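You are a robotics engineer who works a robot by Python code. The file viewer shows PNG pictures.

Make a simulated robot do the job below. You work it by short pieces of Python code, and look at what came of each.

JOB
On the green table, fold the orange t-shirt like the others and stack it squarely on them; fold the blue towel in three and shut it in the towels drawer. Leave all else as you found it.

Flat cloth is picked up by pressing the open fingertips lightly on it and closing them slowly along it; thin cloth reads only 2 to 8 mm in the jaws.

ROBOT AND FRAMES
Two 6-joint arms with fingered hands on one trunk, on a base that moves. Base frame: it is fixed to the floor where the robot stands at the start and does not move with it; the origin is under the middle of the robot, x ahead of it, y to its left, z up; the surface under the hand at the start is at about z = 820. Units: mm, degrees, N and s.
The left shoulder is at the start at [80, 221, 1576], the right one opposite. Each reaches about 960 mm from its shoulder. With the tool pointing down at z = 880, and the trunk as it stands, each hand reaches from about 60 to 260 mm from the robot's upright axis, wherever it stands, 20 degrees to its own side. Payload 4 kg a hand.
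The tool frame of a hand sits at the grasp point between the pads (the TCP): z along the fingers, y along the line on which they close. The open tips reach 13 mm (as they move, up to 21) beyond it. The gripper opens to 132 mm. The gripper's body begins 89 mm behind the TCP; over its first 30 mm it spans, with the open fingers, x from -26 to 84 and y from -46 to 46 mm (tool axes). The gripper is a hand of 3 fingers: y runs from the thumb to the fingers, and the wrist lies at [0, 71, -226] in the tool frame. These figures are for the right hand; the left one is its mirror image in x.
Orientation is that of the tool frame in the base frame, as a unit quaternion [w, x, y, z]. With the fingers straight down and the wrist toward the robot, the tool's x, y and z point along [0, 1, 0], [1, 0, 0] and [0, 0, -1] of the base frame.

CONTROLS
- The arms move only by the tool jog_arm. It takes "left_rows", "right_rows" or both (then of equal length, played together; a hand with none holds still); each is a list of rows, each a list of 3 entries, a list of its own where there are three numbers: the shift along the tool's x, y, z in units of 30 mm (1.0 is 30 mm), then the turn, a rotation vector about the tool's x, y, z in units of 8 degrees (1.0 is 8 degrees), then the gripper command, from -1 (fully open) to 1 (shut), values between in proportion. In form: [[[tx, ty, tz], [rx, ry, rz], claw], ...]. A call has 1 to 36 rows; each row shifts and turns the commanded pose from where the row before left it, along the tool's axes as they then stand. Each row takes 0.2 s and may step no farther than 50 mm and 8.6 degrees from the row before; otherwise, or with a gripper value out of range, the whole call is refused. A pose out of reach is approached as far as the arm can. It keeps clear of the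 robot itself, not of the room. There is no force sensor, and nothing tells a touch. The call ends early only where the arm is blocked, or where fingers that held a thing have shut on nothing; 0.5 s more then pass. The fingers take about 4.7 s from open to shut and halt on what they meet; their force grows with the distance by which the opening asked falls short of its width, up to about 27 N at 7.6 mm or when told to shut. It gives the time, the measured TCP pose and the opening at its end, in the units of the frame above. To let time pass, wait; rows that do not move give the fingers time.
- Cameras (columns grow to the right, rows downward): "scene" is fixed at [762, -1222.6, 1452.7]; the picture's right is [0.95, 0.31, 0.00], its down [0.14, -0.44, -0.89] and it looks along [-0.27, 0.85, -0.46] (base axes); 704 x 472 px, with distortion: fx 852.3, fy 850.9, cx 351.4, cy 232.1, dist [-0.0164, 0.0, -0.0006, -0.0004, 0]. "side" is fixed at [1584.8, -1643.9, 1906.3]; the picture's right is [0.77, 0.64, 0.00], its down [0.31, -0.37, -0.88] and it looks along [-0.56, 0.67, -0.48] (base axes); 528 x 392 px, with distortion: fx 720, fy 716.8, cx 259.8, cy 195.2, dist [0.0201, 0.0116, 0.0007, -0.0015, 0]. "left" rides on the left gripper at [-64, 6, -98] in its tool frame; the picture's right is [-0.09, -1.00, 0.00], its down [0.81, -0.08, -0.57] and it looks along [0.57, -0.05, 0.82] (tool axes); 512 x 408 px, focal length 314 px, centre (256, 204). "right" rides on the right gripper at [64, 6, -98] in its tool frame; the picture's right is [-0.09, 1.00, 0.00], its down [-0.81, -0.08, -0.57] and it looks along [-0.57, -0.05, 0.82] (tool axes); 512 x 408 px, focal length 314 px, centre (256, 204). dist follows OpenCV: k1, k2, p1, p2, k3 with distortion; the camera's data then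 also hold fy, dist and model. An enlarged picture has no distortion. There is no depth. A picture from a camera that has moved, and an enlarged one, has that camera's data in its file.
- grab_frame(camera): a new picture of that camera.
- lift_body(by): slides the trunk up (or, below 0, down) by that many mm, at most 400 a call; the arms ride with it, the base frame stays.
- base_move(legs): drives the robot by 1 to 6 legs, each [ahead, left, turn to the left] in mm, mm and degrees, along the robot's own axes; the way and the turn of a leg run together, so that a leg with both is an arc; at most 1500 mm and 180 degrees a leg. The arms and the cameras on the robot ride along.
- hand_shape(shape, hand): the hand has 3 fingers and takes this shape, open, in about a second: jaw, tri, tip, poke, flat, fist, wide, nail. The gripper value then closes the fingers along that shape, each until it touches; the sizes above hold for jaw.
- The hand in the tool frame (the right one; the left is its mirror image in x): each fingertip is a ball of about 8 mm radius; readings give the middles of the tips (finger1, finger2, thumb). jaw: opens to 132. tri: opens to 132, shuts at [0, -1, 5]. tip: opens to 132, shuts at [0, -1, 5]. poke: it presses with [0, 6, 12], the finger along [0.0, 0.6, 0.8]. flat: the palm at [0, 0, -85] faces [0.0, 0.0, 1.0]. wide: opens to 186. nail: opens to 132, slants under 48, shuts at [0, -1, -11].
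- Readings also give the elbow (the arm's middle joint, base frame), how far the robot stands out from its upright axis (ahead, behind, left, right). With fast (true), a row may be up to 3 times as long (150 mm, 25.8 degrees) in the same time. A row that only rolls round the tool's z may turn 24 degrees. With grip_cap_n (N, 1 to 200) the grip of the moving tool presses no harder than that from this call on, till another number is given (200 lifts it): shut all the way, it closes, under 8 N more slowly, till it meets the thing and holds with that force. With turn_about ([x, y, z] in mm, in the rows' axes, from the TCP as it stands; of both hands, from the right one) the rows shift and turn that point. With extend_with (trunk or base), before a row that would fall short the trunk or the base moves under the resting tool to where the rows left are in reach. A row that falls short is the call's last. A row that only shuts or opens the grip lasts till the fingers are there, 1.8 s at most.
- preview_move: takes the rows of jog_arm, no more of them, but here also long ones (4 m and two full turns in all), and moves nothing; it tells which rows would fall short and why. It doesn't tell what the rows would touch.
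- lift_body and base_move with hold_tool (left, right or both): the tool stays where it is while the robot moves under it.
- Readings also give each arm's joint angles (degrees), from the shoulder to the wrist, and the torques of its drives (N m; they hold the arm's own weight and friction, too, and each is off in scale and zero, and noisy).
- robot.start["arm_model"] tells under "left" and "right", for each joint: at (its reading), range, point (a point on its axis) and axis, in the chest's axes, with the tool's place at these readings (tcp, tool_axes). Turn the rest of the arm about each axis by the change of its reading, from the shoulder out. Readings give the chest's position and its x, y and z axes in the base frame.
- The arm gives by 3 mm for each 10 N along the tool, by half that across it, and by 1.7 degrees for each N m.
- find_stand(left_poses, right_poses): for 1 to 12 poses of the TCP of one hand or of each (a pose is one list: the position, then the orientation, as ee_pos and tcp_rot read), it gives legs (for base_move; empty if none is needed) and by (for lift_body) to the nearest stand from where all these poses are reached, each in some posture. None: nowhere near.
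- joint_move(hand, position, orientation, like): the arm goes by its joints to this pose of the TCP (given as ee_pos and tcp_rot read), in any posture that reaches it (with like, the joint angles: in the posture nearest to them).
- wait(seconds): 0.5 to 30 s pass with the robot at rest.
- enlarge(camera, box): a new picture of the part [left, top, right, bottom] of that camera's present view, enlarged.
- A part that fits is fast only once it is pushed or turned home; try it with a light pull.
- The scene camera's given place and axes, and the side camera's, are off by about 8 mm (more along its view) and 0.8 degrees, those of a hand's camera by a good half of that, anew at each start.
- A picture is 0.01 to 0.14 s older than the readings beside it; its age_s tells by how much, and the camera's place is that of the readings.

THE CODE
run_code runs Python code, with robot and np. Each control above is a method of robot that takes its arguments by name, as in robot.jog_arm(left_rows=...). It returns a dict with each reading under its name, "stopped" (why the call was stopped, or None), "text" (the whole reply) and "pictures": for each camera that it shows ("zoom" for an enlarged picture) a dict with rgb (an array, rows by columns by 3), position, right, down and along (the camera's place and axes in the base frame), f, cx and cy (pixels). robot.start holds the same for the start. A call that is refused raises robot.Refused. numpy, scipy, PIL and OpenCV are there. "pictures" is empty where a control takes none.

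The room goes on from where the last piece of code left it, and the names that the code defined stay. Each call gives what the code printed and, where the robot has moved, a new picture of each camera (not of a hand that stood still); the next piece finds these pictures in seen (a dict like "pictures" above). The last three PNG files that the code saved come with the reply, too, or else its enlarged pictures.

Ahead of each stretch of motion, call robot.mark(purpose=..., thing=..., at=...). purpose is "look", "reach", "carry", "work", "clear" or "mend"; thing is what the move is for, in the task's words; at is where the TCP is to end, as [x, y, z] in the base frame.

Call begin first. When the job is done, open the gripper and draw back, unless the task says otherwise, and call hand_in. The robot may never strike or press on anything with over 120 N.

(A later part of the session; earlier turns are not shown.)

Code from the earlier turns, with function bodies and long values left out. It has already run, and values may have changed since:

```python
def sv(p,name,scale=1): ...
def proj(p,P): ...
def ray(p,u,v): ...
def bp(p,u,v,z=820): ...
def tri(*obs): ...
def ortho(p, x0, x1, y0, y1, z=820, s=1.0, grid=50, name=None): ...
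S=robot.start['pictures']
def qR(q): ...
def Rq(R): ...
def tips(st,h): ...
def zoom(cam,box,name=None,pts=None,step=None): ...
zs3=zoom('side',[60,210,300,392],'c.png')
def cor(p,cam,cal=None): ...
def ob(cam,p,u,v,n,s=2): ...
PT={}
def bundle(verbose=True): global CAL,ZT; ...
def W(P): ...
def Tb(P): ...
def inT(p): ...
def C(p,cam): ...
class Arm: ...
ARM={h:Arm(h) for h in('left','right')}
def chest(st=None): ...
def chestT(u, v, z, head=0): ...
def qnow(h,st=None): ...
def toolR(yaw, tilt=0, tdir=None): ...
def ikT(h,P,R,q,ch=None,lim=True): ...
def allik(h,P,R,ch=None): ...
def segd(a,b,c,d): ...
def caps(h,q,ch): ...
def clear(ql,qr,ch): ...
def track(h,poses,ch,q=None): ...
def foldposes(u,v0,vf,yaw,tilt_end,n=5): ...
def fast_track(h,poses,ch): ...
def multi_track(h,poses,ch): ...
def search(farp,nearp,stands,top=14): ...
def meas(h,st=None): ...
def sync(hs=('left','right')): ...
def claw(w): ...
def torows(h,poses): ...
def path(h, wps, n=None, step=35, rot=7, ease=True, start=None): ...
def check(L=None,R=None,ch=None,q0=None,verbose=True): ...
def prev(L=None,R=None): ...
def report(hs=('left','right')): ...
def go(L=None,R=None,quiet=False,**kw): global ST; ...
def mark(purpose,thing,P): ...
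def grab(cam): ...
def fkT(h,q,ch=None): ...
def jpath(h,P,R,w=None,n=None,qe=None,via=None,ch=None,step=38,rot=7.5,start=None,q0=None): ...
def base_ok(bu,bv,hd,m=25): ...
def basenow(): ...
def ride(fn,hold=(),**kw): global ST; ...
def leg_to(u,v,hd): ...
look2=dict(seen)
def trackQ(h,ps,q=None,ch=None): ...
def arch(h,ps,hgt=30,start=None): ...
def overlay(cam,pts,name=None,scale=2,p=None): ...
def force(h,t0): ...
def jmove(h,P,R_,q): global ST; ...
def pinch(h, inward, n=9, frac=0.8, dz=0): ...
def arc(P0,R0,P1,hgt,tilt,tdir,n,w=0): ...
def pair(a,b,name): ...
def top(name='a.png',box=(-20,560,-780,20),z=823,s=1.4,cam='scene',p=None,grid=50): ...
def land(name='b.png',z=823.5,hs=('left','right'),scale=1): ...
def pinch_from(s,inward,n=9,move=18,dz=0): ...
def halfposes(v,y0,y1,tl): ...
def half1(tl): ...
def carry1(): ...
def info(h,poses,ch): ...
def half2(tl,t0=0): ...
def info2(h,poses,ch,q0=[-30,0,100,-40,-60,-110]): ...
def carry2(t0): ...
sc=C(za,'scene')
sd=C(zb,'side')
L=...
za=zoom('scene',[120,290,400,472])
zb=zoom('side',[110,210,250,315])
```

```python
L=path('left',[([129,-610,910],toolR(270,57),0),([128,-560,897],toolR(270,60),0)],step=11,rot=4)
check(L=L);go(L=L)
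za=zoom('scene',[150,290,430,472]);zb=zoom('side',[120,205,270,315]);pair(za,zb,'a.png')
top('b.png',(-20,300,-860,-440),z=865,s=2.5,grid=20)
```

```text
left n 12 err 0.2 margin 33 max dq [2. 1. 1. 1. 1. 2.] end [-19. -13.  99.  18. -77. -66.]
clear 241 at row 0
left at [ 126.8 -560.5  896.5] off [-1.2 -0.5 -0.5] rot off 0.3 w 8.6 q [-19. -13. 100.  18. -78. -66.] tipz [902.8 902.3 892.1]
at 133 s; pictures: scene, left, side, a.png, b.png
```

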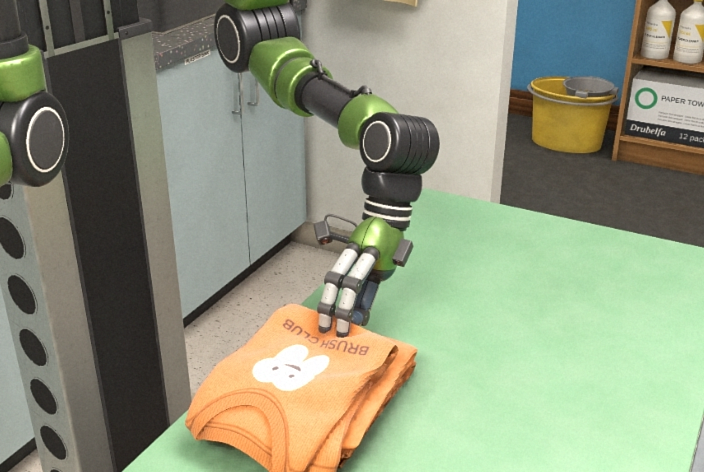

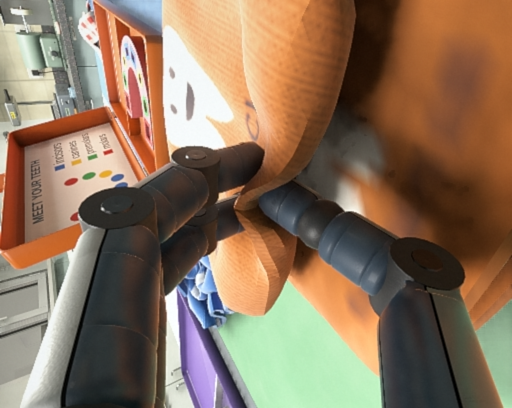

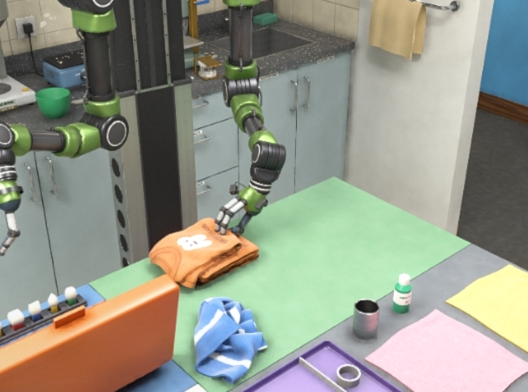

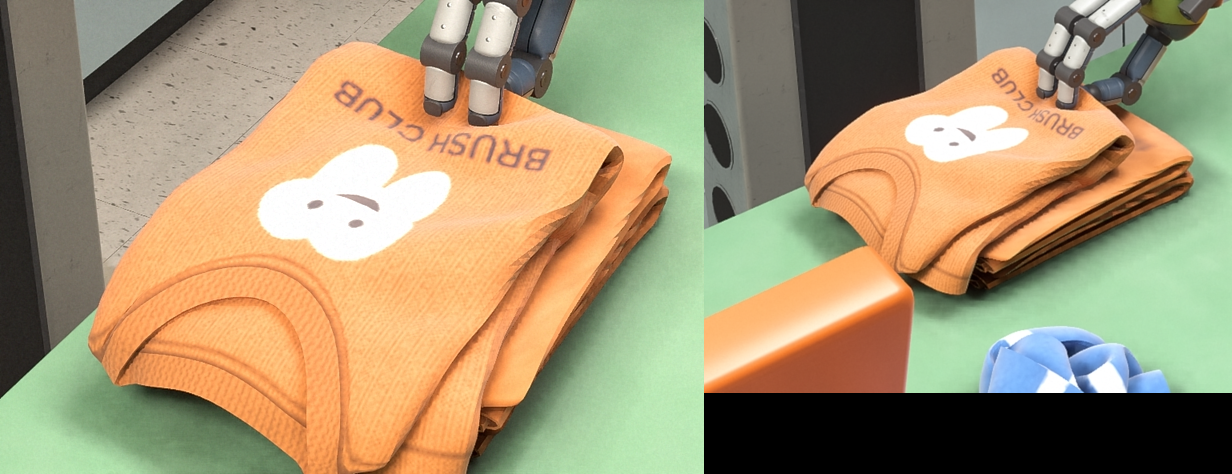

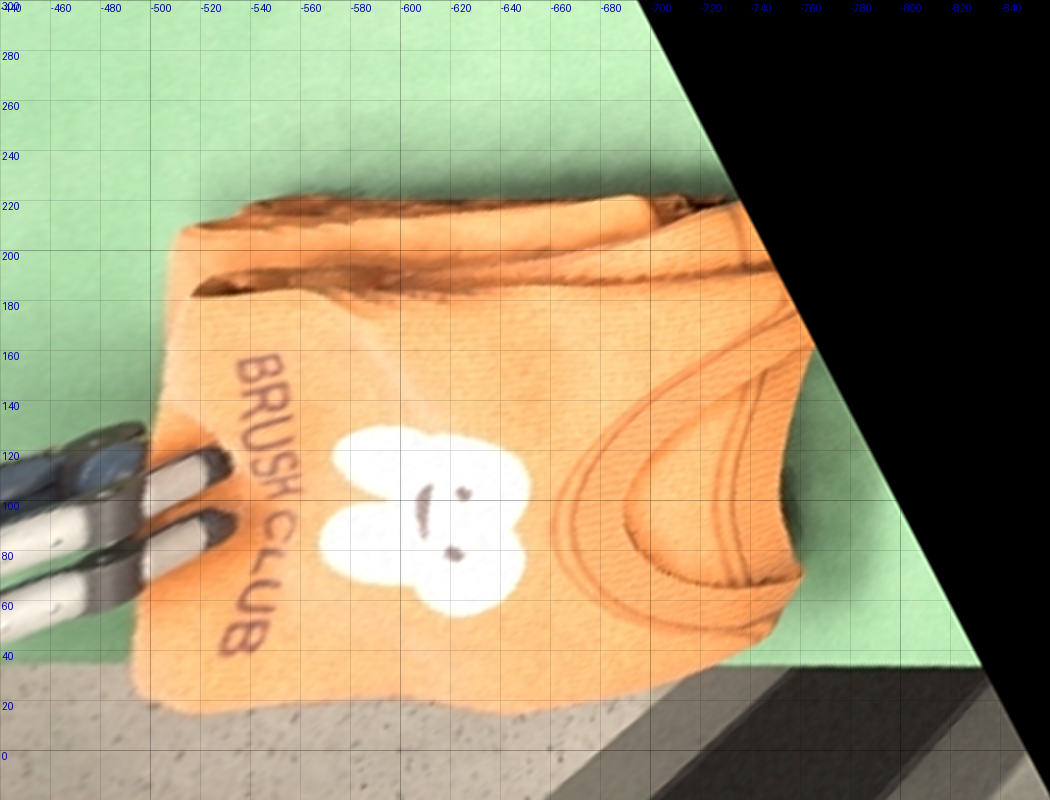

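```python
sc=C(za,'scene');sd=C(zb,'side')
for n,a,b in(('mouth',(362,203),(967,133)),('eyeN',(316,204),(938,129)),('eyeF',(356,224),(953,144)),('collarN',(118,385),(815,204)),('creaseF',(619,150),(1131,143)),('creaseN',(345,44),(1018,49)),('neckN',(108,358),(812,194)),('stackF',(670,157),(1193,156))):
    print(n,tri((sc,*a),(sd,b[0]-704,b[1])))
for n in('s_c','s_dot','s_nk1','s_nk2'): print(n,Tb(PT[n]).round(1))
```

```text
mouth (array([ 121.78, -649.15,  899.59]), [0.9, 0.9])
eyeN (array([ 108.54, -665.04,  904.21]), [0.2, 0.2])
eyeF (array([ 129.76, -667.29,  902.57]), [0.2, 0.2])
collarN (array([  55.85, -742.41,  844.82]), [1.4, 1.4])
creaseF (array([ 202.97, -560.63,  895.17]), [1.3, 1.3])
creaseN (array([  50.99, -546.99,  900.16]), [0.4, 0.4])
neckN (array([  46.91, -737.56,  849.35]), [0.8, 0.8])
stackF (array([ 203.53, -501.66,  856.26]), [0.7, 0.7])
s_c [ 204.9 -503.9  857. ]
s_dot [ 127.6 -589.5  856.4]
s_nk1 [  80.8 -717.4  851.3]
s_nk2 [ 180.8 -714.4  851. ]
at 133 s; pictures: none, as the robot has not moved
```

```python
L=path('left',[([128,-540,886],toolR(276,62),0),([128,-520,874],toolR(279,64),0)],step=7,rot=2)
check(L=L);go(L=L)
za=zoom('scene',[170,290,450,472]);zb=zoom('side',[135,205,275,305]);pair(za,zb,'a.png')
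top('b.png',(-20,300,-800,-420),z=880,s=2.5,grid=20)
```

```text
left n 9 err 0.1 margin 38 max dq [1. 1. 1. 1. 1. 1.] end [-11. -18.  97.  23. -69. -68.]
clear 304 at row 0
left at [ 127.7 -521.1  876.5] off [-0.3 -1.1  2.5] rot off 0.1 w 8.3 q [-11. -19.  98.  22. -69. -68.] tipz [883.8 884.  872.5]
at 136 s; pictures: scene, left, side, a.png, b.png
```

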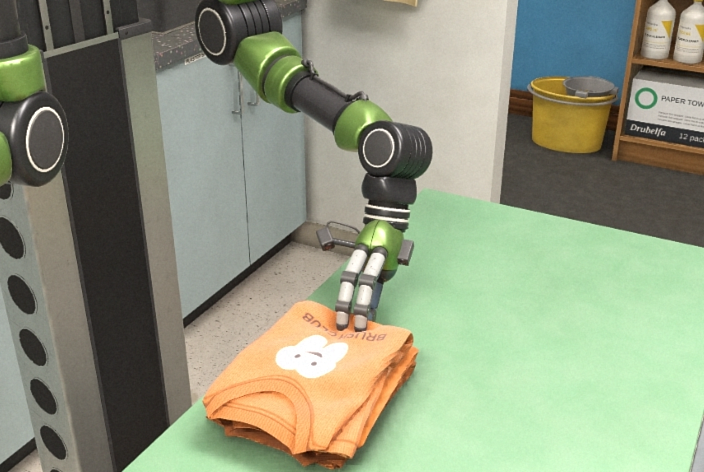

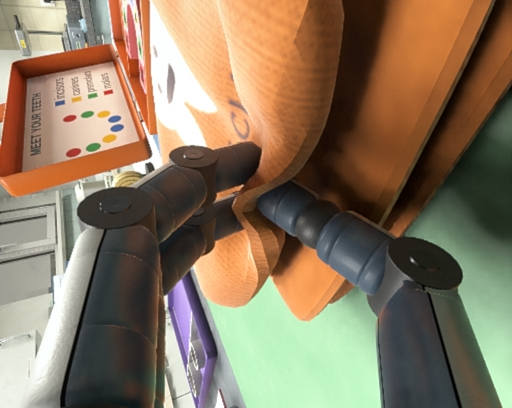

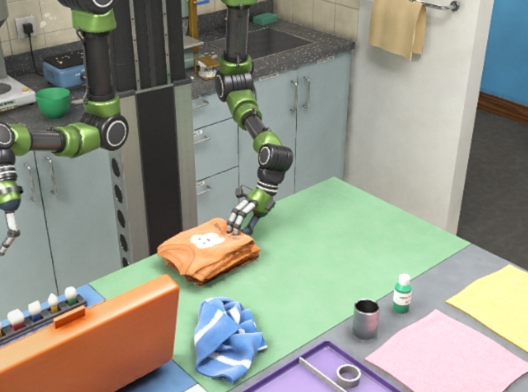

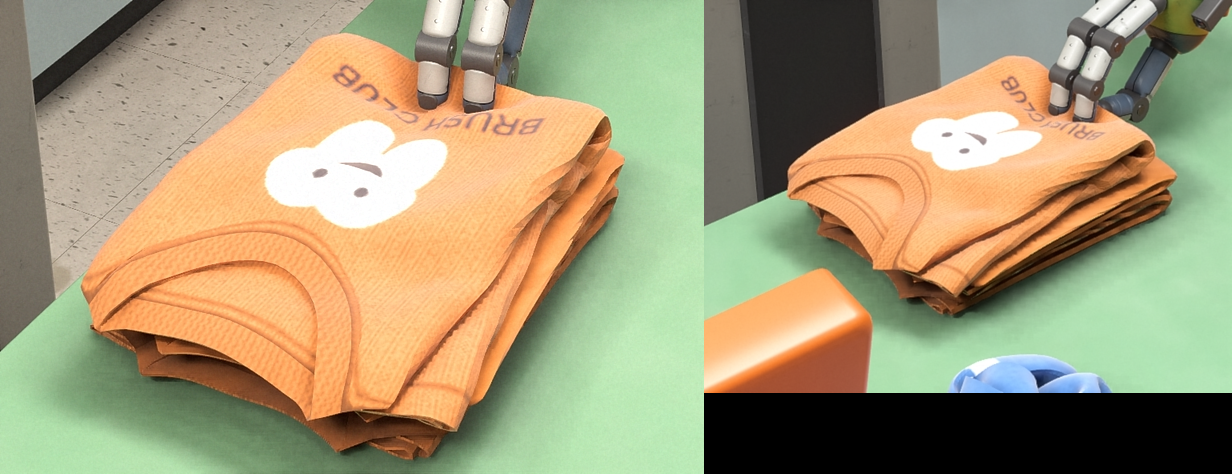

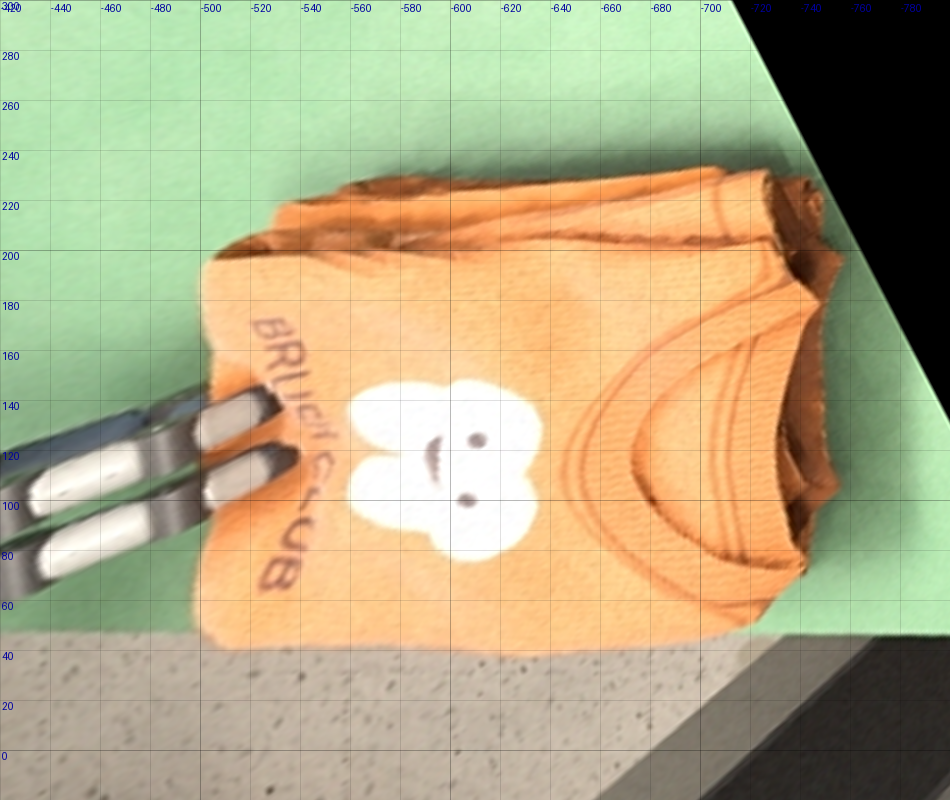

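```python
sc=C(za,'scene');sd=C(zb,'side')
for n,a,b in(('mouth',(360,167),(973,137)),('eyeN',(320,173),(947,134)),('eyeF',(361,193),(964,151)),('collarN',(93,329),(788,197)),('collarF',(309,420),(874,269)),('creaseF',(608,120),(1153,147)),('creaseN',(345,35),(1018,56)),('hemF',(460,431),(958,297)),('shF',(390,408),(920,274)),('stackF',(623,160),(1174,173))):
    print(n,tri((sc,*a),(sd,b[0]-704,b[1])))
```

```text
mouth (array([ 126.04, -614.9 ,  896.77]), [0.1, 0.1])
eyeN (array([ 112.87, -627.38,  897.69]), [0.3, 0.3])
eyeF (array([ 134.95, -629.61,  895.64]), [0.2, 0.2])
collarN (array([  56.2 , -723.33,  859.56]), [0.3, 0.3])
collarF (array([ 168.3 , -731.31,  862.54]), [0.5, 0.5])
creaseF (array([ 203.82, -518.35,  886.22]), [0.9, 0.9])
creaseN (array([  69.59, -530.67,  902.48]), [0.4, 0.4])
hemF (array([ 221.56, -702.67,  855.52]), [0.2, 0.2])
shF (array([ 195.48, -713.48,  865.2 ]), [0.0, 0.0])
stackF (array([ 204.82, -500.56,  855.01]), [1.3, 1.3])
at 136 s; pictures: none, as the robot has not moved
```

```python
from scipy.optimize import minimize
def camof(h,P,R_):
    sx=1 if h=='right' else -1
    return dict(position=np.asarray(P)+R_@[64*sx,6,-98],right=R_@[-.09,sx*1.,0],down=R_@[-.81*sx,-.08,-.57],along=R_@[-.57*sx,-.05,.82],f=314.,cx=256.,cy=204.)
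q0=qnow('right');tgt=np.array([45,-630,865.])
def cost(q):
    P,R_=fkT('right',q);c=camof('right',P,R_);uv=proj(c,tgt);d=c['position']-tgt
    az=np.degrees(np.arctan2(-d[0],-d[1]));el=np.degrees(np.arcsin(d[2]/np.linalg.norm(d)))
    return (((q-q0)/30)**2).sum()+((uv[0]-256)/60)**2+((uv[1]-90)/30)**2+(max(0,35-az)/3)**2+(max(0,el-15)/3)**2+(max(0,10-ARM['right'].margin(q))/2)**2+(max(0,P[0]+60)/10)**2+(max(0,-18-q[1])/2)**2
r=minimize(cost,q0,method='Powell');q=r.x;P,R_=fkT('right',q);print(q0,q.round(),P.round(),r.fun,camof('right',P,R_)['position'],proj(camof('right',P,R_),tgt))
R=jpath('right',P,R_,qe=q);check(R=R);print(np.array([p[0] for p in R]).round().tolist());prev(R=R)
```

```text
[ 68.3  -6.2 118.3  35.3 -92.4  79.8] [  91.  -18.   90.   64. -105.  143.] [ -60. -796.  910.] 7.532515781525795 [-130.75 -886.19  885.33] [263.86 103.34]
right n 17 err 0.0 margin 10 max dq [2. 1. 2. 2. 1. 4.] end [  91.  -18.   90.   64. -105.  143.]
clear 246 at row 17
[[-45.0, -1097.0, 1002.0], [-52.0, -1080.0, 984.0], [-59.0, -1061.0, 966.0], [-66.0, -1041.0, 949.0], [-71.0, -1020.0, 935.0], [-75.0, -998.0, 923.0], [-77.0, -976.0, 913.0], [-79.0, -954.0, 905.0], [-80.0, -932.0, 899.0], [-79.0, -911.0, 895.0], [-78.0, -890.0, 893.0], [-76.0, -870.0, 893.0], [-73.0, -851.0, 894.0], [-70.0, -833.0, 897.0], [-66.0, -817.0, 902.0], [-62.0, -803.0, 907.0], [-60.0, -796.0, 910.0]]
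every row is in reach
right fingertips at the last pose, as now bent (base frame): [[243.0, -626.0, 898.0], [250.0, -621.0, 921.0], [300.0, -679.0, 906.0]]
at 136 s; pictures: scene, side
```

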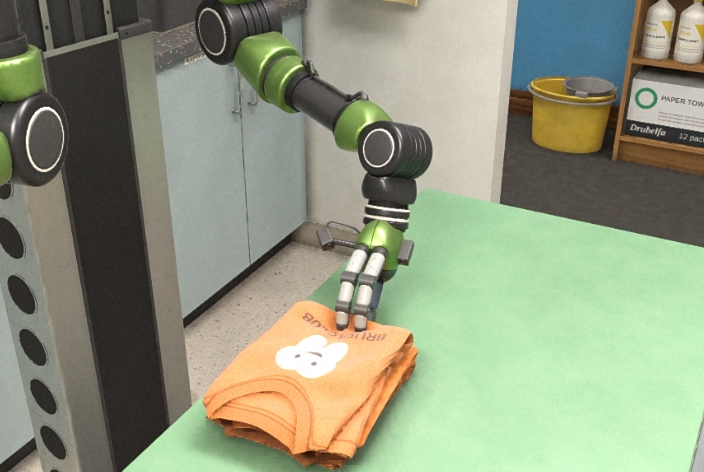

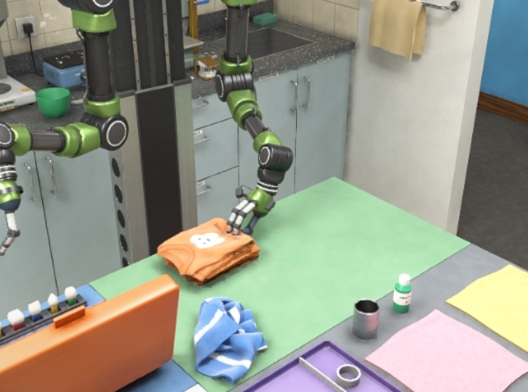

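```python
th=np.array([p[0]+p[1]@[0,-50,0] for p in R]);print(th.round()[::3].tolist())
assert th[:,0].max()<12
mark('look','near side of the stacked t-shirt',P)
go(R=R)
za=zoom('right',[150,20,380,190]);sv(za,'a.png',2)
```

```text
[[2.0, -1080.0, 996.0], [-16.0, -1032.0, 950.0], [-28.0, -978.0, 918.0], [-31.0, -923.0, 901.0], [-28.0, -872.0, 897.0], [-20.0, -830.0, 904.0]]
right at [ -59.6 -796.6  908.7] off [ 0.  -0.3 -1. ] rot off 0.4 w 58.9 q [  92.  -18.   90.   64. -106.  143.] tipz [896.9 921.  904.1]
at 140 s; pictures: scene, right, side, a.png
```

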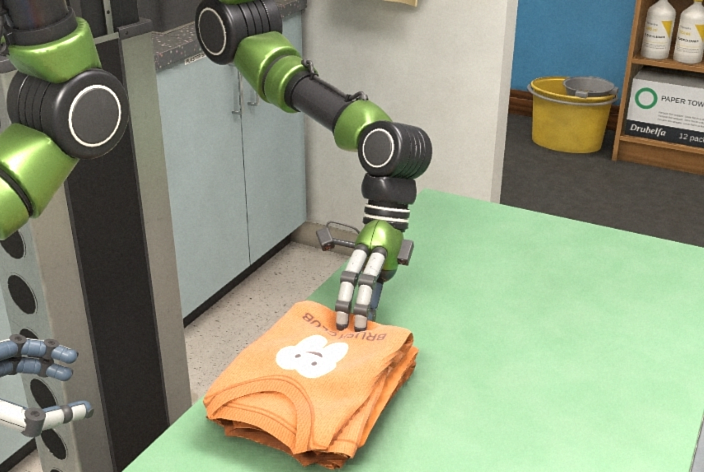

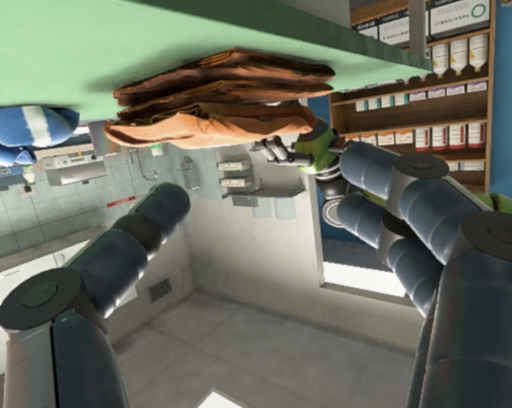

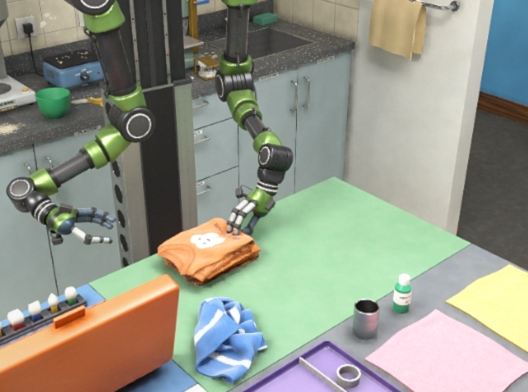

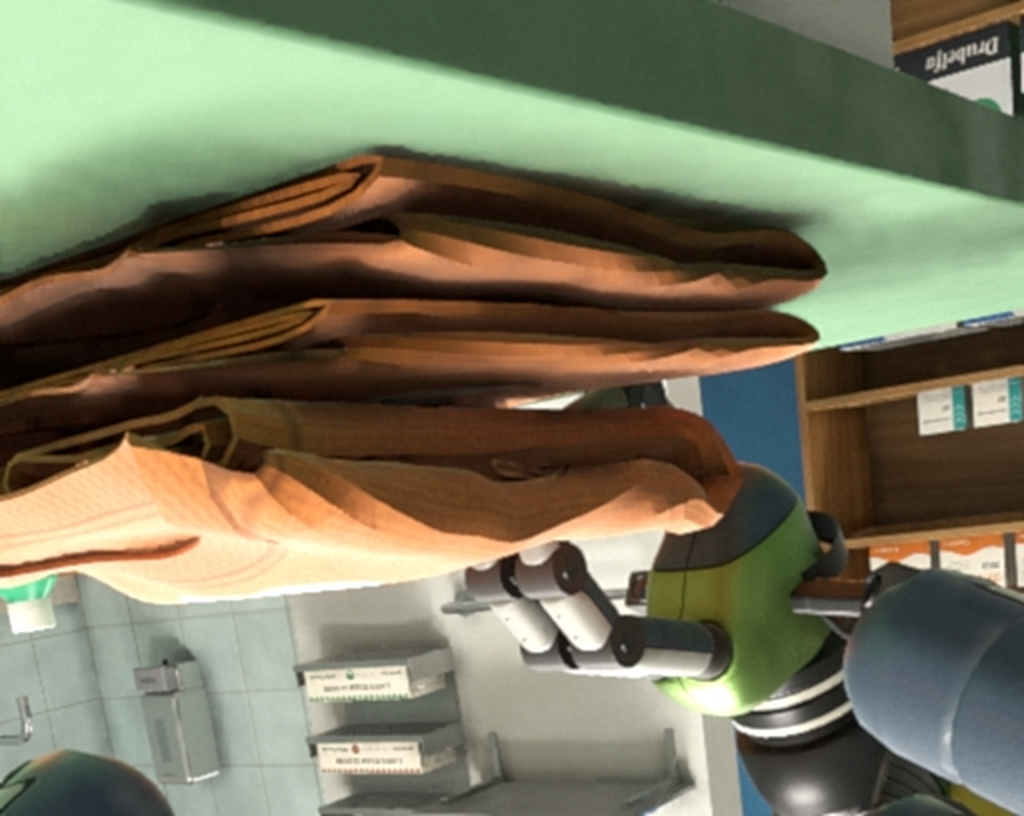

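```python
zr_=zoom('right',[95,35,265,170]);sv(zr_['rgb'][::-1,::-1],'a.png',2.2)
rc=C(zr_,'right')
for n,P_ in(('stackhemN',[45,-708,842]),('s',[38,-690,857])): print(n,proj(rc,np.array(P_,float)))
```

```text
stackhemN [331.25 138.22]
s [409.   194.15]
at 141 s; pictures: a.png
```

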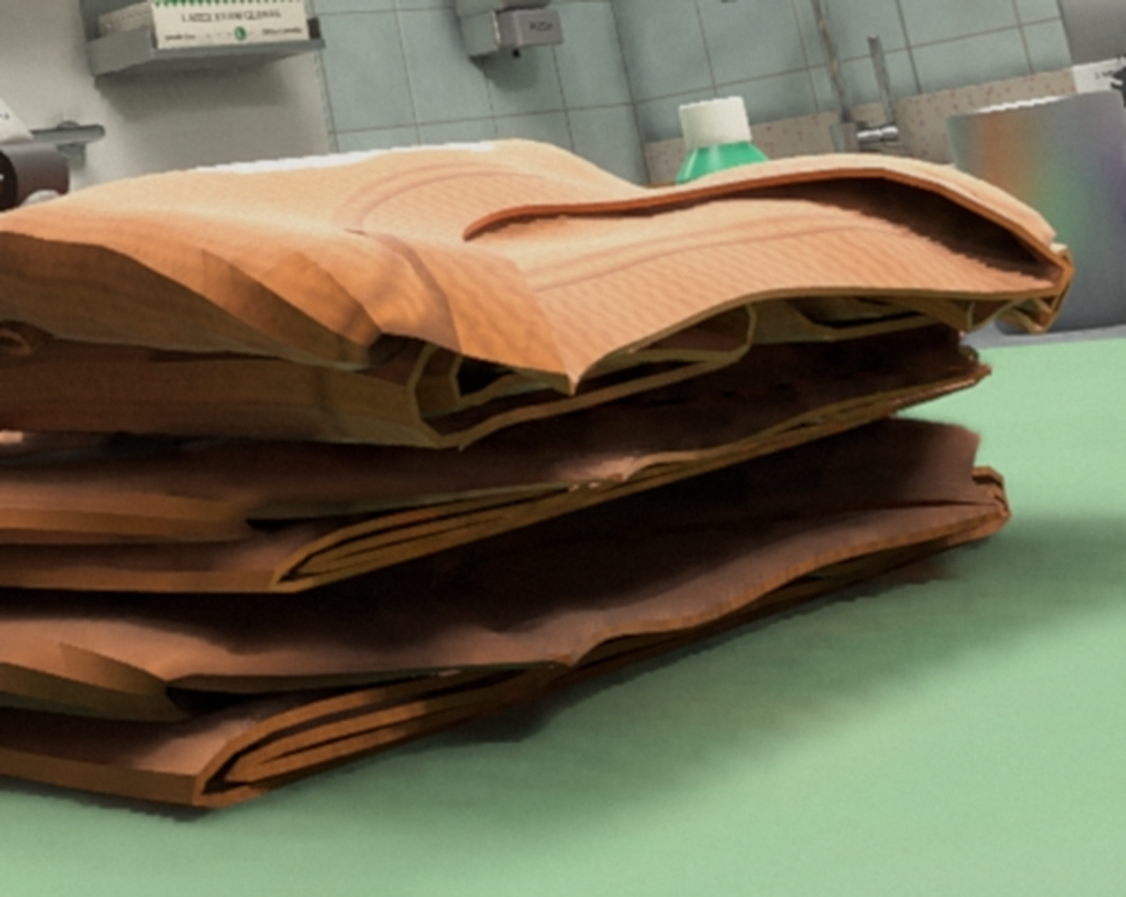

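```python
L=path('left',[([129,-513,876],toolR(279,62),0)],n=3,ease=False)
L+=path('left',[([129,-511,882],toolR(278,56),28)],n=6,ease=False,start=L[-1])
L+=path('left',[([128,-485,881],toolR(276,54),32),([127,-445,890],toolR(274,50),36)],n=8,start=L[-1])
check(L=L)
mark('clear','orange t-shirt on the stack',[127,-445,890])
go(L=L)
za=zoom('scene',[170,290,450,472]);zb=zoom('side',[135,205,275,305]);pair(za,zb,'a.png')
top('b.png',(-20,300,-800,-420),z=880,s=2.5,grid=20)
zr_=zoom('right',[95,20,360,180]);sv(zr_['rgb'][::-1,::-1],'c.png',2.2)
```

```text
left n 17 err 0.2 margin 29 max dq [2. 1. 1. 1. 1. 2.] end [ -3. -19. 107.  10. -86. -75.]
clear 240 at row 9
left at [ 125.8 -444.8  889.7] off [-1.2  0.2 -0.3] rot off 0.3 w 35.2 q [ -3. -19. 107.  10. -85. -75.] tipz [906.8 905.9 865.7]
at 145 s; pictures: scene, left, side, a.png, b.png, c.png
```

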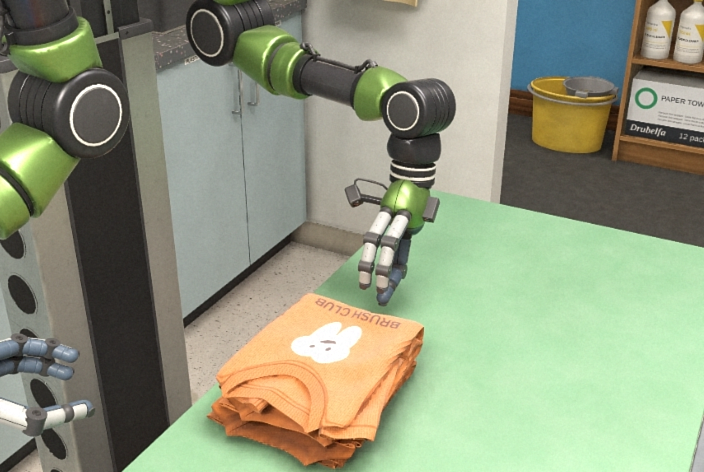

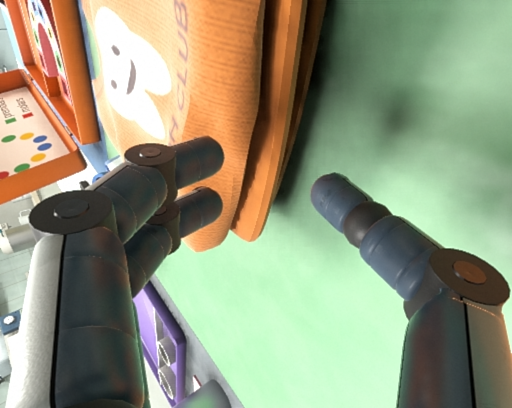

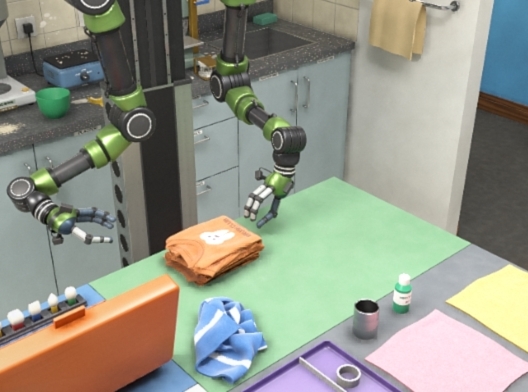

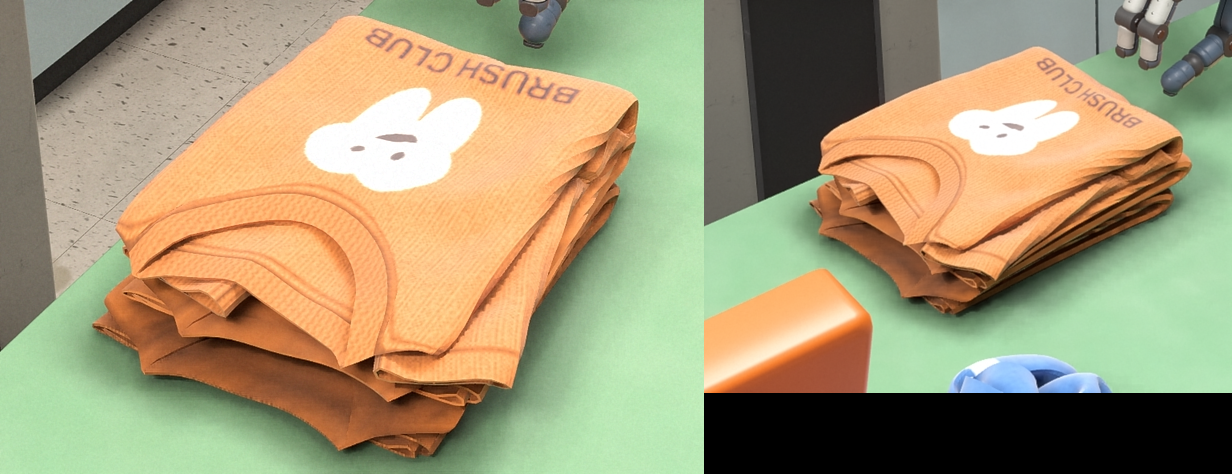

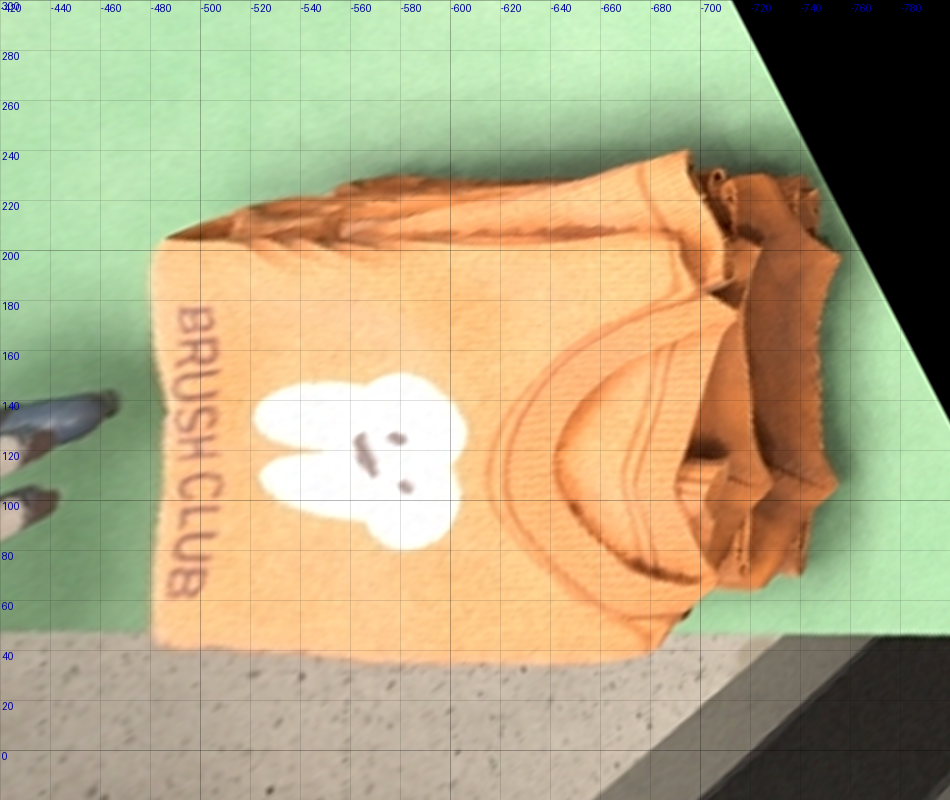

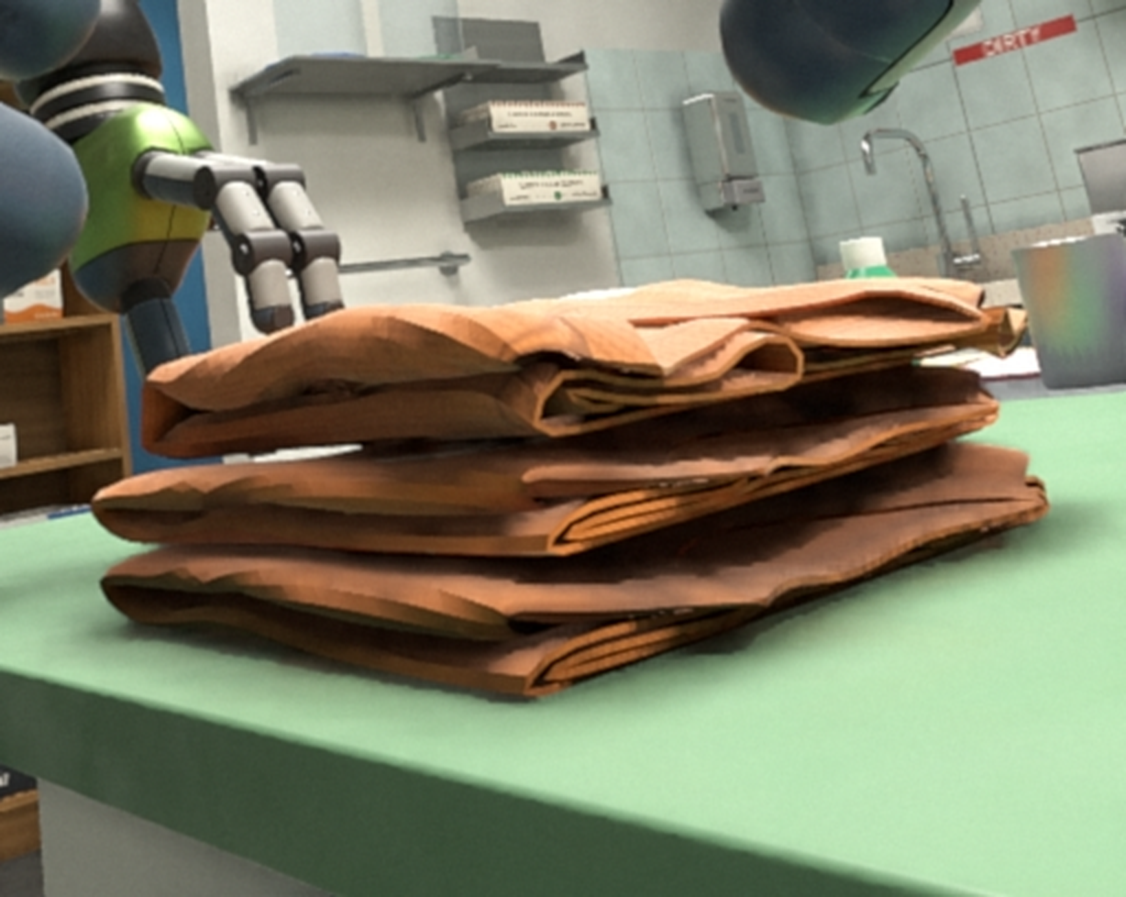

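```python
sc=C(za,'scene');sd=C(zb,'side')
for n,a,b in(('mouth',(397,138),(1011,126)),('collarN',(132,277),(820,171)),('collarF',(340,367),(905,245)),('creaseF',(637,100),(1181,138)),('creaseN',(350,16),(1035,47)),('hemF',(512,389),(998,278)),('shF',(445,352),(968,249)),('shN',(117,226),(823,141)),('stackF',(620,195),(1172,197))):
    print(n,tri((sc,*a),(sd,b[0]-704,b[1])))
top('a.png',(20,240,-560,-420),z=875,s=4,grid=20,cam='left')
```

```text
mouth (array([ 126.82, -582.47,  892.43]), [0.0, 0.0])
collarN (array([  60.04, -698.57,  871.66]), [0.7, 0.7])
collarF (array([ 167.56, -705.08,  869.3 ]), [0.4, 0.4])
creaseF (array([ 209.65, -497.81,  887.29]), [0.5, 0.5])
creaseN (array([  57.78, -505.72,  895.51]), [0.1, 0.1])
hemF (array([ 233.13, -678.69,  864.52]), [1.2, 1.2])
shF (array([ 202.77, -679.6 ,  872.27]), [0.9, 0.9])
shN (array([  41.15, -682.07,  880.58]), [0.3, 0.3])
stackF (array([ 204.8 , -502.47,  835.62]), [1.3, 1.3])
at 145 s; pictures: a.png
```

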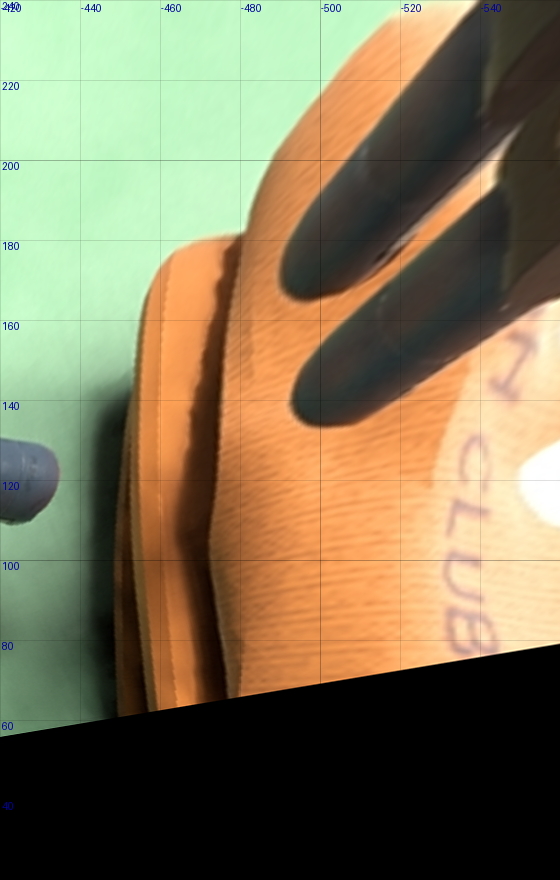

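```python
zt1=zoom('side',[180,288,285,390]);sv(zt1,'a.png',2.4)
sv(look2['right']['rgb'][30:210,340:512],'b.png',5)
zt2=zoom('right',[0,80,110,190]);sv(zt2['rgb'][::-1,::-1],'c.png',1.5)
```

```text
at 145 s; pictures: a.png, b.png, c.png
```

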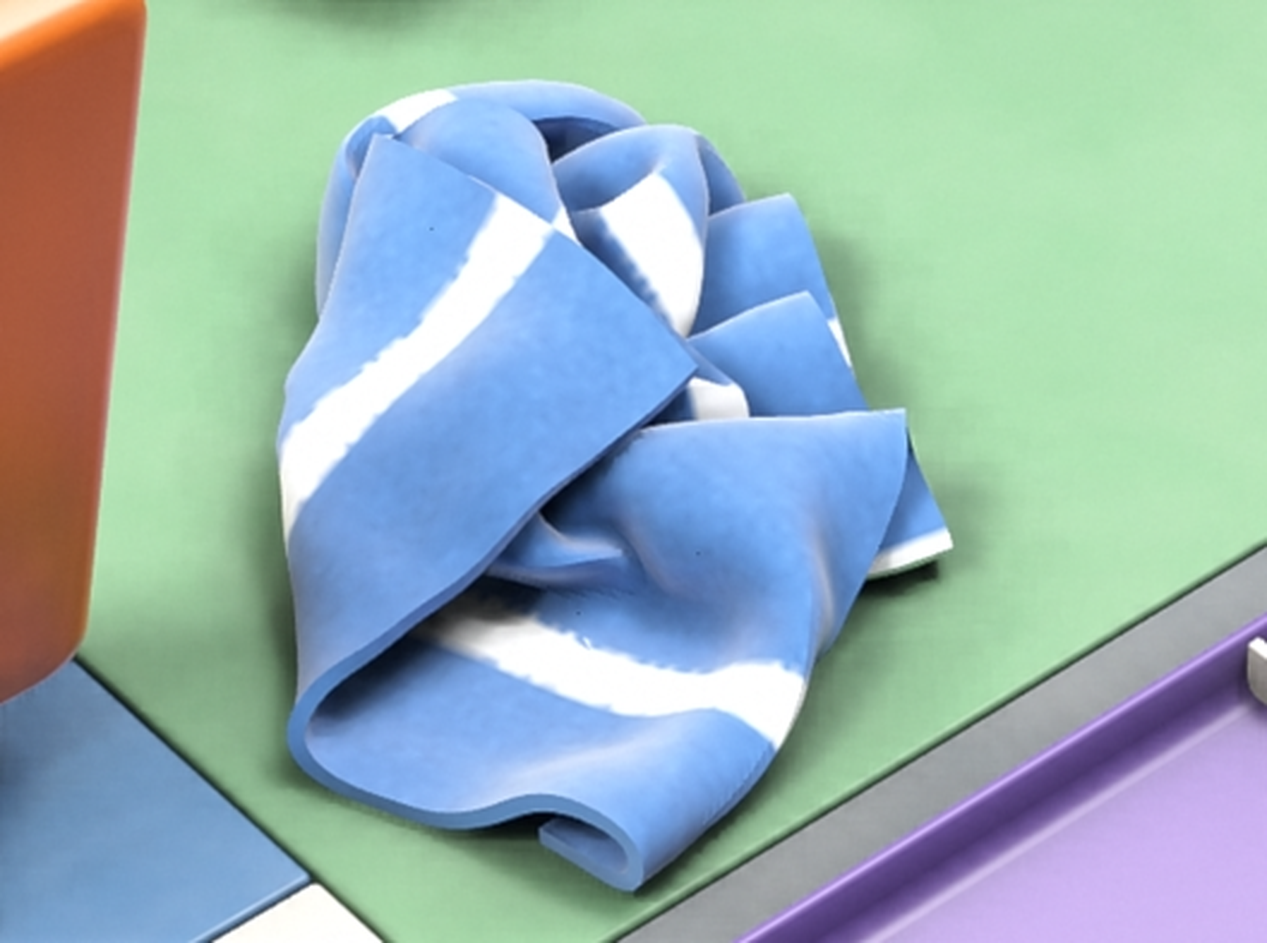

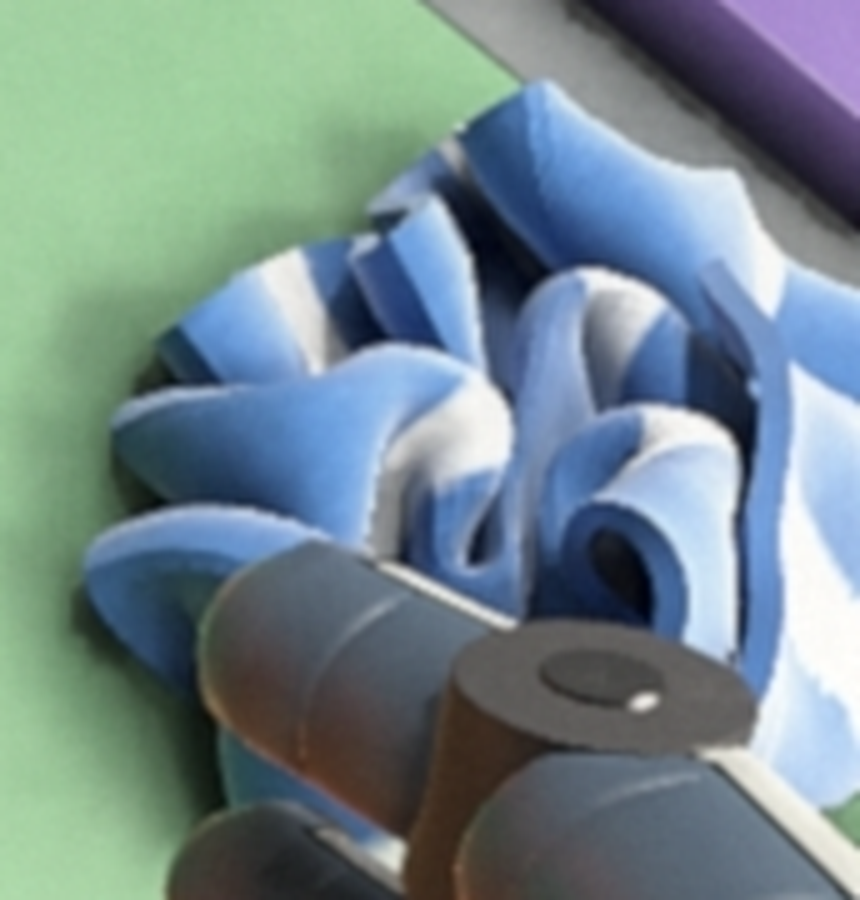

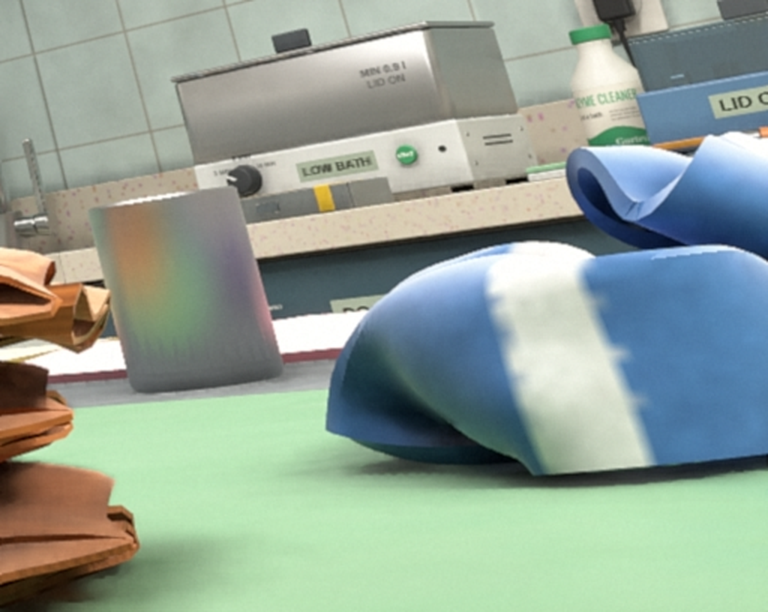

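```python
sd=C(zt1,'side');r2=C(look2['right'],'right')
print('C1',tri((sd,695/2.4,370/2.4),(r2,715/5+340,262/5+30)))
print('stripe',tri((sd,555/2.4,228/2.4),(r2,757/5+340,388/5+30)))
print('edge end',tri((sd,378/2.4,135/2.4),(r2,745/5+340,680/5+30)))
print('bend',bp(sd,295/2.4,730/2.4,835),'curl',bp(sd,640/2.4,885/2.4,822),'C2',bp(sd,540/2.4,838/2.4,824))
s0=C(S['side'],'side');s3=C(zs3,'side')
b=bp(s3,497/2,645/2,850);print('lid bottom',b,bp(s3,497/2,645/2,835))
for z in(1000,1030,1060,1090): print(z,bp(s3,520/2,325/2,z),bp(s3,470/2,278/2,z))
print('cup',bp(s0,366,330,820),'bottle',bp(s0,402,309,820))
```

```text
C1 (array([ 430.47, -757.46,  869.13]), [0.7, 0.7])
stripe (array([ 381.34, -757.95,  883.52]), [2.9, 2.9])
edge end (array([ 323.46, -767.34,  882.6 ]), [3.5, 3.5])
bend [ 436.01 -884.32  835.  ] curl [ 516.98 -847.63  822.  ] C2 [ 491.82 -856.61  824.  ]
lid bottom [ 398.75 -916.26  850.  ] [ 384.48 -907.24  835.  ]
1000 [ 361.03 -865.19 1000.  ] [ 312.18 -860.9  1000.  ]
1030 [ 395.54 -887.9  1030.  ] [ 348.31 -883.75 1030.  ]
1060 [ 430.05 -910.61 1060.  ] [ 384.44 -906.6  1060.  ]
1090 [ 464.57 -933.32 1090.  ] [ 420.57 -929.45 1090.  ]
cup [ 583.34 -504.21  820.  ] bottle [ 588.44 -379.74  820.  ]
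at 145 s; pictures: none, as the robot has not moved
```

```python
c0,Rc0=chest()
for dz in(0,-40,-80):
    ch=(c0+[0,0,dz],Rc0)
    for P,R_ in(([412,-770,868],toolR(-90,45)),([412,-770,868],toolR(-105,45)),([412,-770,868],toolR(-90,25)),([412,-710,915],toolR(-90,45))):
        q,e=ikT('right',P,R_,[-10,35,55,10,-75,100],ch);print(dz,P,q.round(),round(e,1))
ch=chestT(-240,-477,1570,-8)
for P,R_ in(([250,-400,1400],toolR(30,75)),([250,-400,1400],toolR(0,75)),([200,-450,1380],toolR(20,60)),([300,-600,1300],toolR(-30,70))):
    q,e=ikT('right',P,R_,[-10,35,100,10,-75,0],ch);print('R',P,q.round(),round(e,1))
for P,R_ in(([200,-250,1100],toolR(40,75,-50)),([150,-150,1100],toolR(40,75,-50)),([150,-150,1100],toolR(70,75,-20))):
    q,e=ikT('left',P,R_,[10,-10,100,10,-75,80],ch);print('L',P,q.round(),round(e,1))
```

```text
0 [412, -770, 868] [-12.  43.  26.  -5. -70.  96.] 236.5
0 [412, -770, 868] [-12.  59.  24.  -5. -57. 111.] 64.8
0 [412, -770, 868] [ -5.  49.  24.  16. -66.  80.] 121.5
0 [412, -710, 915] [-18.  51.  24.  -5. -68. 102.] 71.1
-40 [412, -770, 868] [-12.  49.  24.  -5. -67.  96.] 54.9
-40 [412, -770, 868] [-12.  47.  27.  -5. -76. 110.] 249.1
-40 [412, -770, 868] [ -5.  43.  33.  15. -78.  83.] 0.1
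-40 [412, -710, 915] [-18.  44.  36.  -5. -81. 100.] 0.0
-80 [412, -770, 868] [-12.  42.  38.  -5. -81.  95.] 0.0
-80 [412, -770, 868] [-12.  54.  24.  -5. -71. 110.] 80.4
-80 [412, -770, 868] [ -5.  40.  46.  15. -87.  86.] 0.0
-80 [412, -710, 915] [-18.  41.  48.  -5. -90. 100.] 0.0
R [250, -400, 1400] [ -45.   20.  136.   -4. -115.    3.] 31.2
R [250, -400, 1400] [ -59.   25.  127.  -32. -115.   27.] 43.7
R [200, -450, 1380] [ -49.   23.  147.  -14. -115.    7.] 192.4
R [300, -600, 1300] [ -39.   14.  124.  -30. -115.   42.] 18.6
L [200, -250, 1100] [  53.   -6.   98.   75. -115.   -0.] 110.7
L [150, -150, 1100] [  76.    2.   92.   69. -115.   -8.] 229.9
L [150, -150, 1100] [  78.  -15.  106.   75. -115.   -0.] 80.9
at 145 s; pictures: none, as the robot has not moved
```

```python
def robust(h,P,R_,ch=None,seeds=None):
    best=None
    for s in seeds or ([0,10,90,0,-80,0],[-20,30,60,10,-70,90],[20,-10,110,40,-80,-60],[20,10,90,60,-80,60],[-20,10,90,-40,-80,-90],[-30,0,100,30,-70,130]):
        q,e=ikT(h,P,R_,s,ch,lim=False)
        q=(q+180)%360-180
        if e<1 and q[2]>12 and q[4]<0:
            m=ARM[h].margin(q)
            if best is None or m>best[1]: best=(q,m)
    return best
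ch=chestT(-76,221,1570,0)   # right shoulder at (0,0)
print('rows: z ; cols: distance ahead of shoulder');D=[250,300,350,400,450,500,550,600,650,700,750,800]
print('     ',D)
for z in(760,840,900,1000,1100,1200,1300,1400):
    row=[]
    for d in D:
        ok=[t for t in range(0,121,10) if (b:=robust('right',[d,80,z],toolR(0,t),ch,seeds=([0,10,90,0,-80,0],[-20,-20,110,0,-60,0]))) and b[1]>=2 and b[0][1]>-33]
        row.append('%d-%d'%(ok[0],ok[-1]) if ok else 'x')
    print(z,row)
```

```text
rows: z ; cols: distance ahead of shoulder
      [250, 300, 350, 400, 450, 500, 550, 600, 650, 700, 750, 800]
760 ['0-80', '0-80', '10-70', '20-70', '30-60', 'x', 'x', 'x', 'x', 'x', 'x', 'x']
840 ['10-100', '0-100', '0-100', '0-90', '10-90', '20-80', '30-80', '50-60', 'x', 'x', 'x', 'x']
900 ['20-110', '20-110', '20-110', '20-110', '10-100', '10-100', '20-90', '30-90', '50-70', 'x', 'x', 'x']
1000 ['30-120', '30-120', '30-120', '30-120', '30-120', '30-120', '30-120', '20-110', '30-100', '40-90', '60-80', 'x']
1100 ['40-40', '50-50', '50-120', '50-120', '50-120', '50-120', '50-120', '40-120', '30-120', '30-120', '40-110', '60-90']
1200 ['x', 'x', '70-70', '60-120', '60-120', '60-120', '60-120', '60-120', '50-120', '40-120', '40-120', '50-120']
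1300 ['x', 'x', 'x', '100-120', '80-120', '70-120', '70-120', '70-120', '70-120', '60-120', '50-120', '40-120']
1400 ['x', 'x', 'x', '120-120', '110-120', '90-120', '80-120', '80-120', '80-120', '70-120', '60-120', '40-120']
at 145 s; pictures: none, as the robot has not moved
```

```python
PR=np.array([410,-690,1025.]);RR=toolR(-90,42)
bR=robust('right',PR,RR);print(bR)
PL=np.array([170,-110,1070.]);RL=toolR(55,55,-5);bL=robust('left',PL,RL);print(bL)
n=30
L=jpath('left',PL,RL,56,qe=bL[0],n=n);R=jpath('right',PR,RR,40,qe=bR[0],n=n,via=[np.array([48,-2,108,35,-92,115.])])
check(L,R);print(np.array([p[0] for p in L]).round()[::3].tolist());print(np.array([p[0] for p in R]).round()[::2].tolist())
print(max(np.abs(np.array(r[0])).max() for r in torows('right',R)),max(np.linalg.norm(r[1]) for r in torows('right',R)),max(np.linalg.norm(r[1]) for r in torows('left',L)))
prev(L,R)
```

```text
(array([-18.61,  40.34,  54.99,  -1.86, -95.78, 100.32]), np.float64(19.2234132351512))
(array([  66.14,  -14.57,  126.97,   50.16, -122.76,    4.51]), np.float64(-7.760051501696012))
left n 30 err 44.3 margin 0 max dq [3. 1. 1. 2. 1. 3.] end [  67.  -15.  127.   50. -115.    4.]
right n 30 err 0.0 margin 10 max dq [5. 3. 4. 3. 1. 2.] end [-19.  40.  55.  -2. -96. 100.]
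clear 248 at row 0
[[131.0, -443.0, 893.0], [156.0, -424.0, 911.0], [180.0, -399.0, 931.0], [200.0, -369.0, 950.0], [215.0, -334.0, 970.0], [225.0, -295.0, 989.0], [227.0, -253.0, 1008.0], [222.0, -210.0, 1026.0], [208.0, -168.0, 1044.0], [184.0, -127.0, 1062.0]]
[[-60.0, -803.0, 909.0], [-61.0, -832.0, 909.0], [-57.0, -866.0, 911.0], [-47.0, -901.0, 916.0], [-26.0, -935.0, 924.0], [4.0, -964.0, 936.0], [46.0, -985.0, 952.0], [98.0, -993.0, 972.0], [162.0, -985.0, 983.0], [224.0, -962.0, 989.0], [280.0, -926.0, 993.0], [327.0, -880.0, 997.0], [365.0, -825.0, 1003.0], [392.0, -765.0, 1011.0], [408.0, -705.0, 1022.0]]
1.0360263712527562 0.8216615341762558 0.5464202392803021
left hand would fall short: row 25, 26, 27, 28, 29 (row 25: joint 5 at its end (1 is at the shoulder); short by 7.0 mm and 2.0 degrees; no clear posture reaches the last pose from here; it does with the base -71.0 mm ahead and 71.0 to the left; it does with the tool turned by [9.0, 2.0, 12.0] degrees about the base axes; with extend_with the robot looks for a place from which the rows are in reach)
left fingertips at the last pose, as now bent (base frame): [[630.0, -5.0, 1085.0], [621.0, 9.0, 1067.0], [599.0, -38.0, 1055.0]]
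right fingertips at the last pose, as now bent (base frame): [[756.0, -662.0, 1047.0], [733.0, -658.0, 1047.0], [754.0, -602.0, 996.0]]
at 145 s; pictures: scene, side
```

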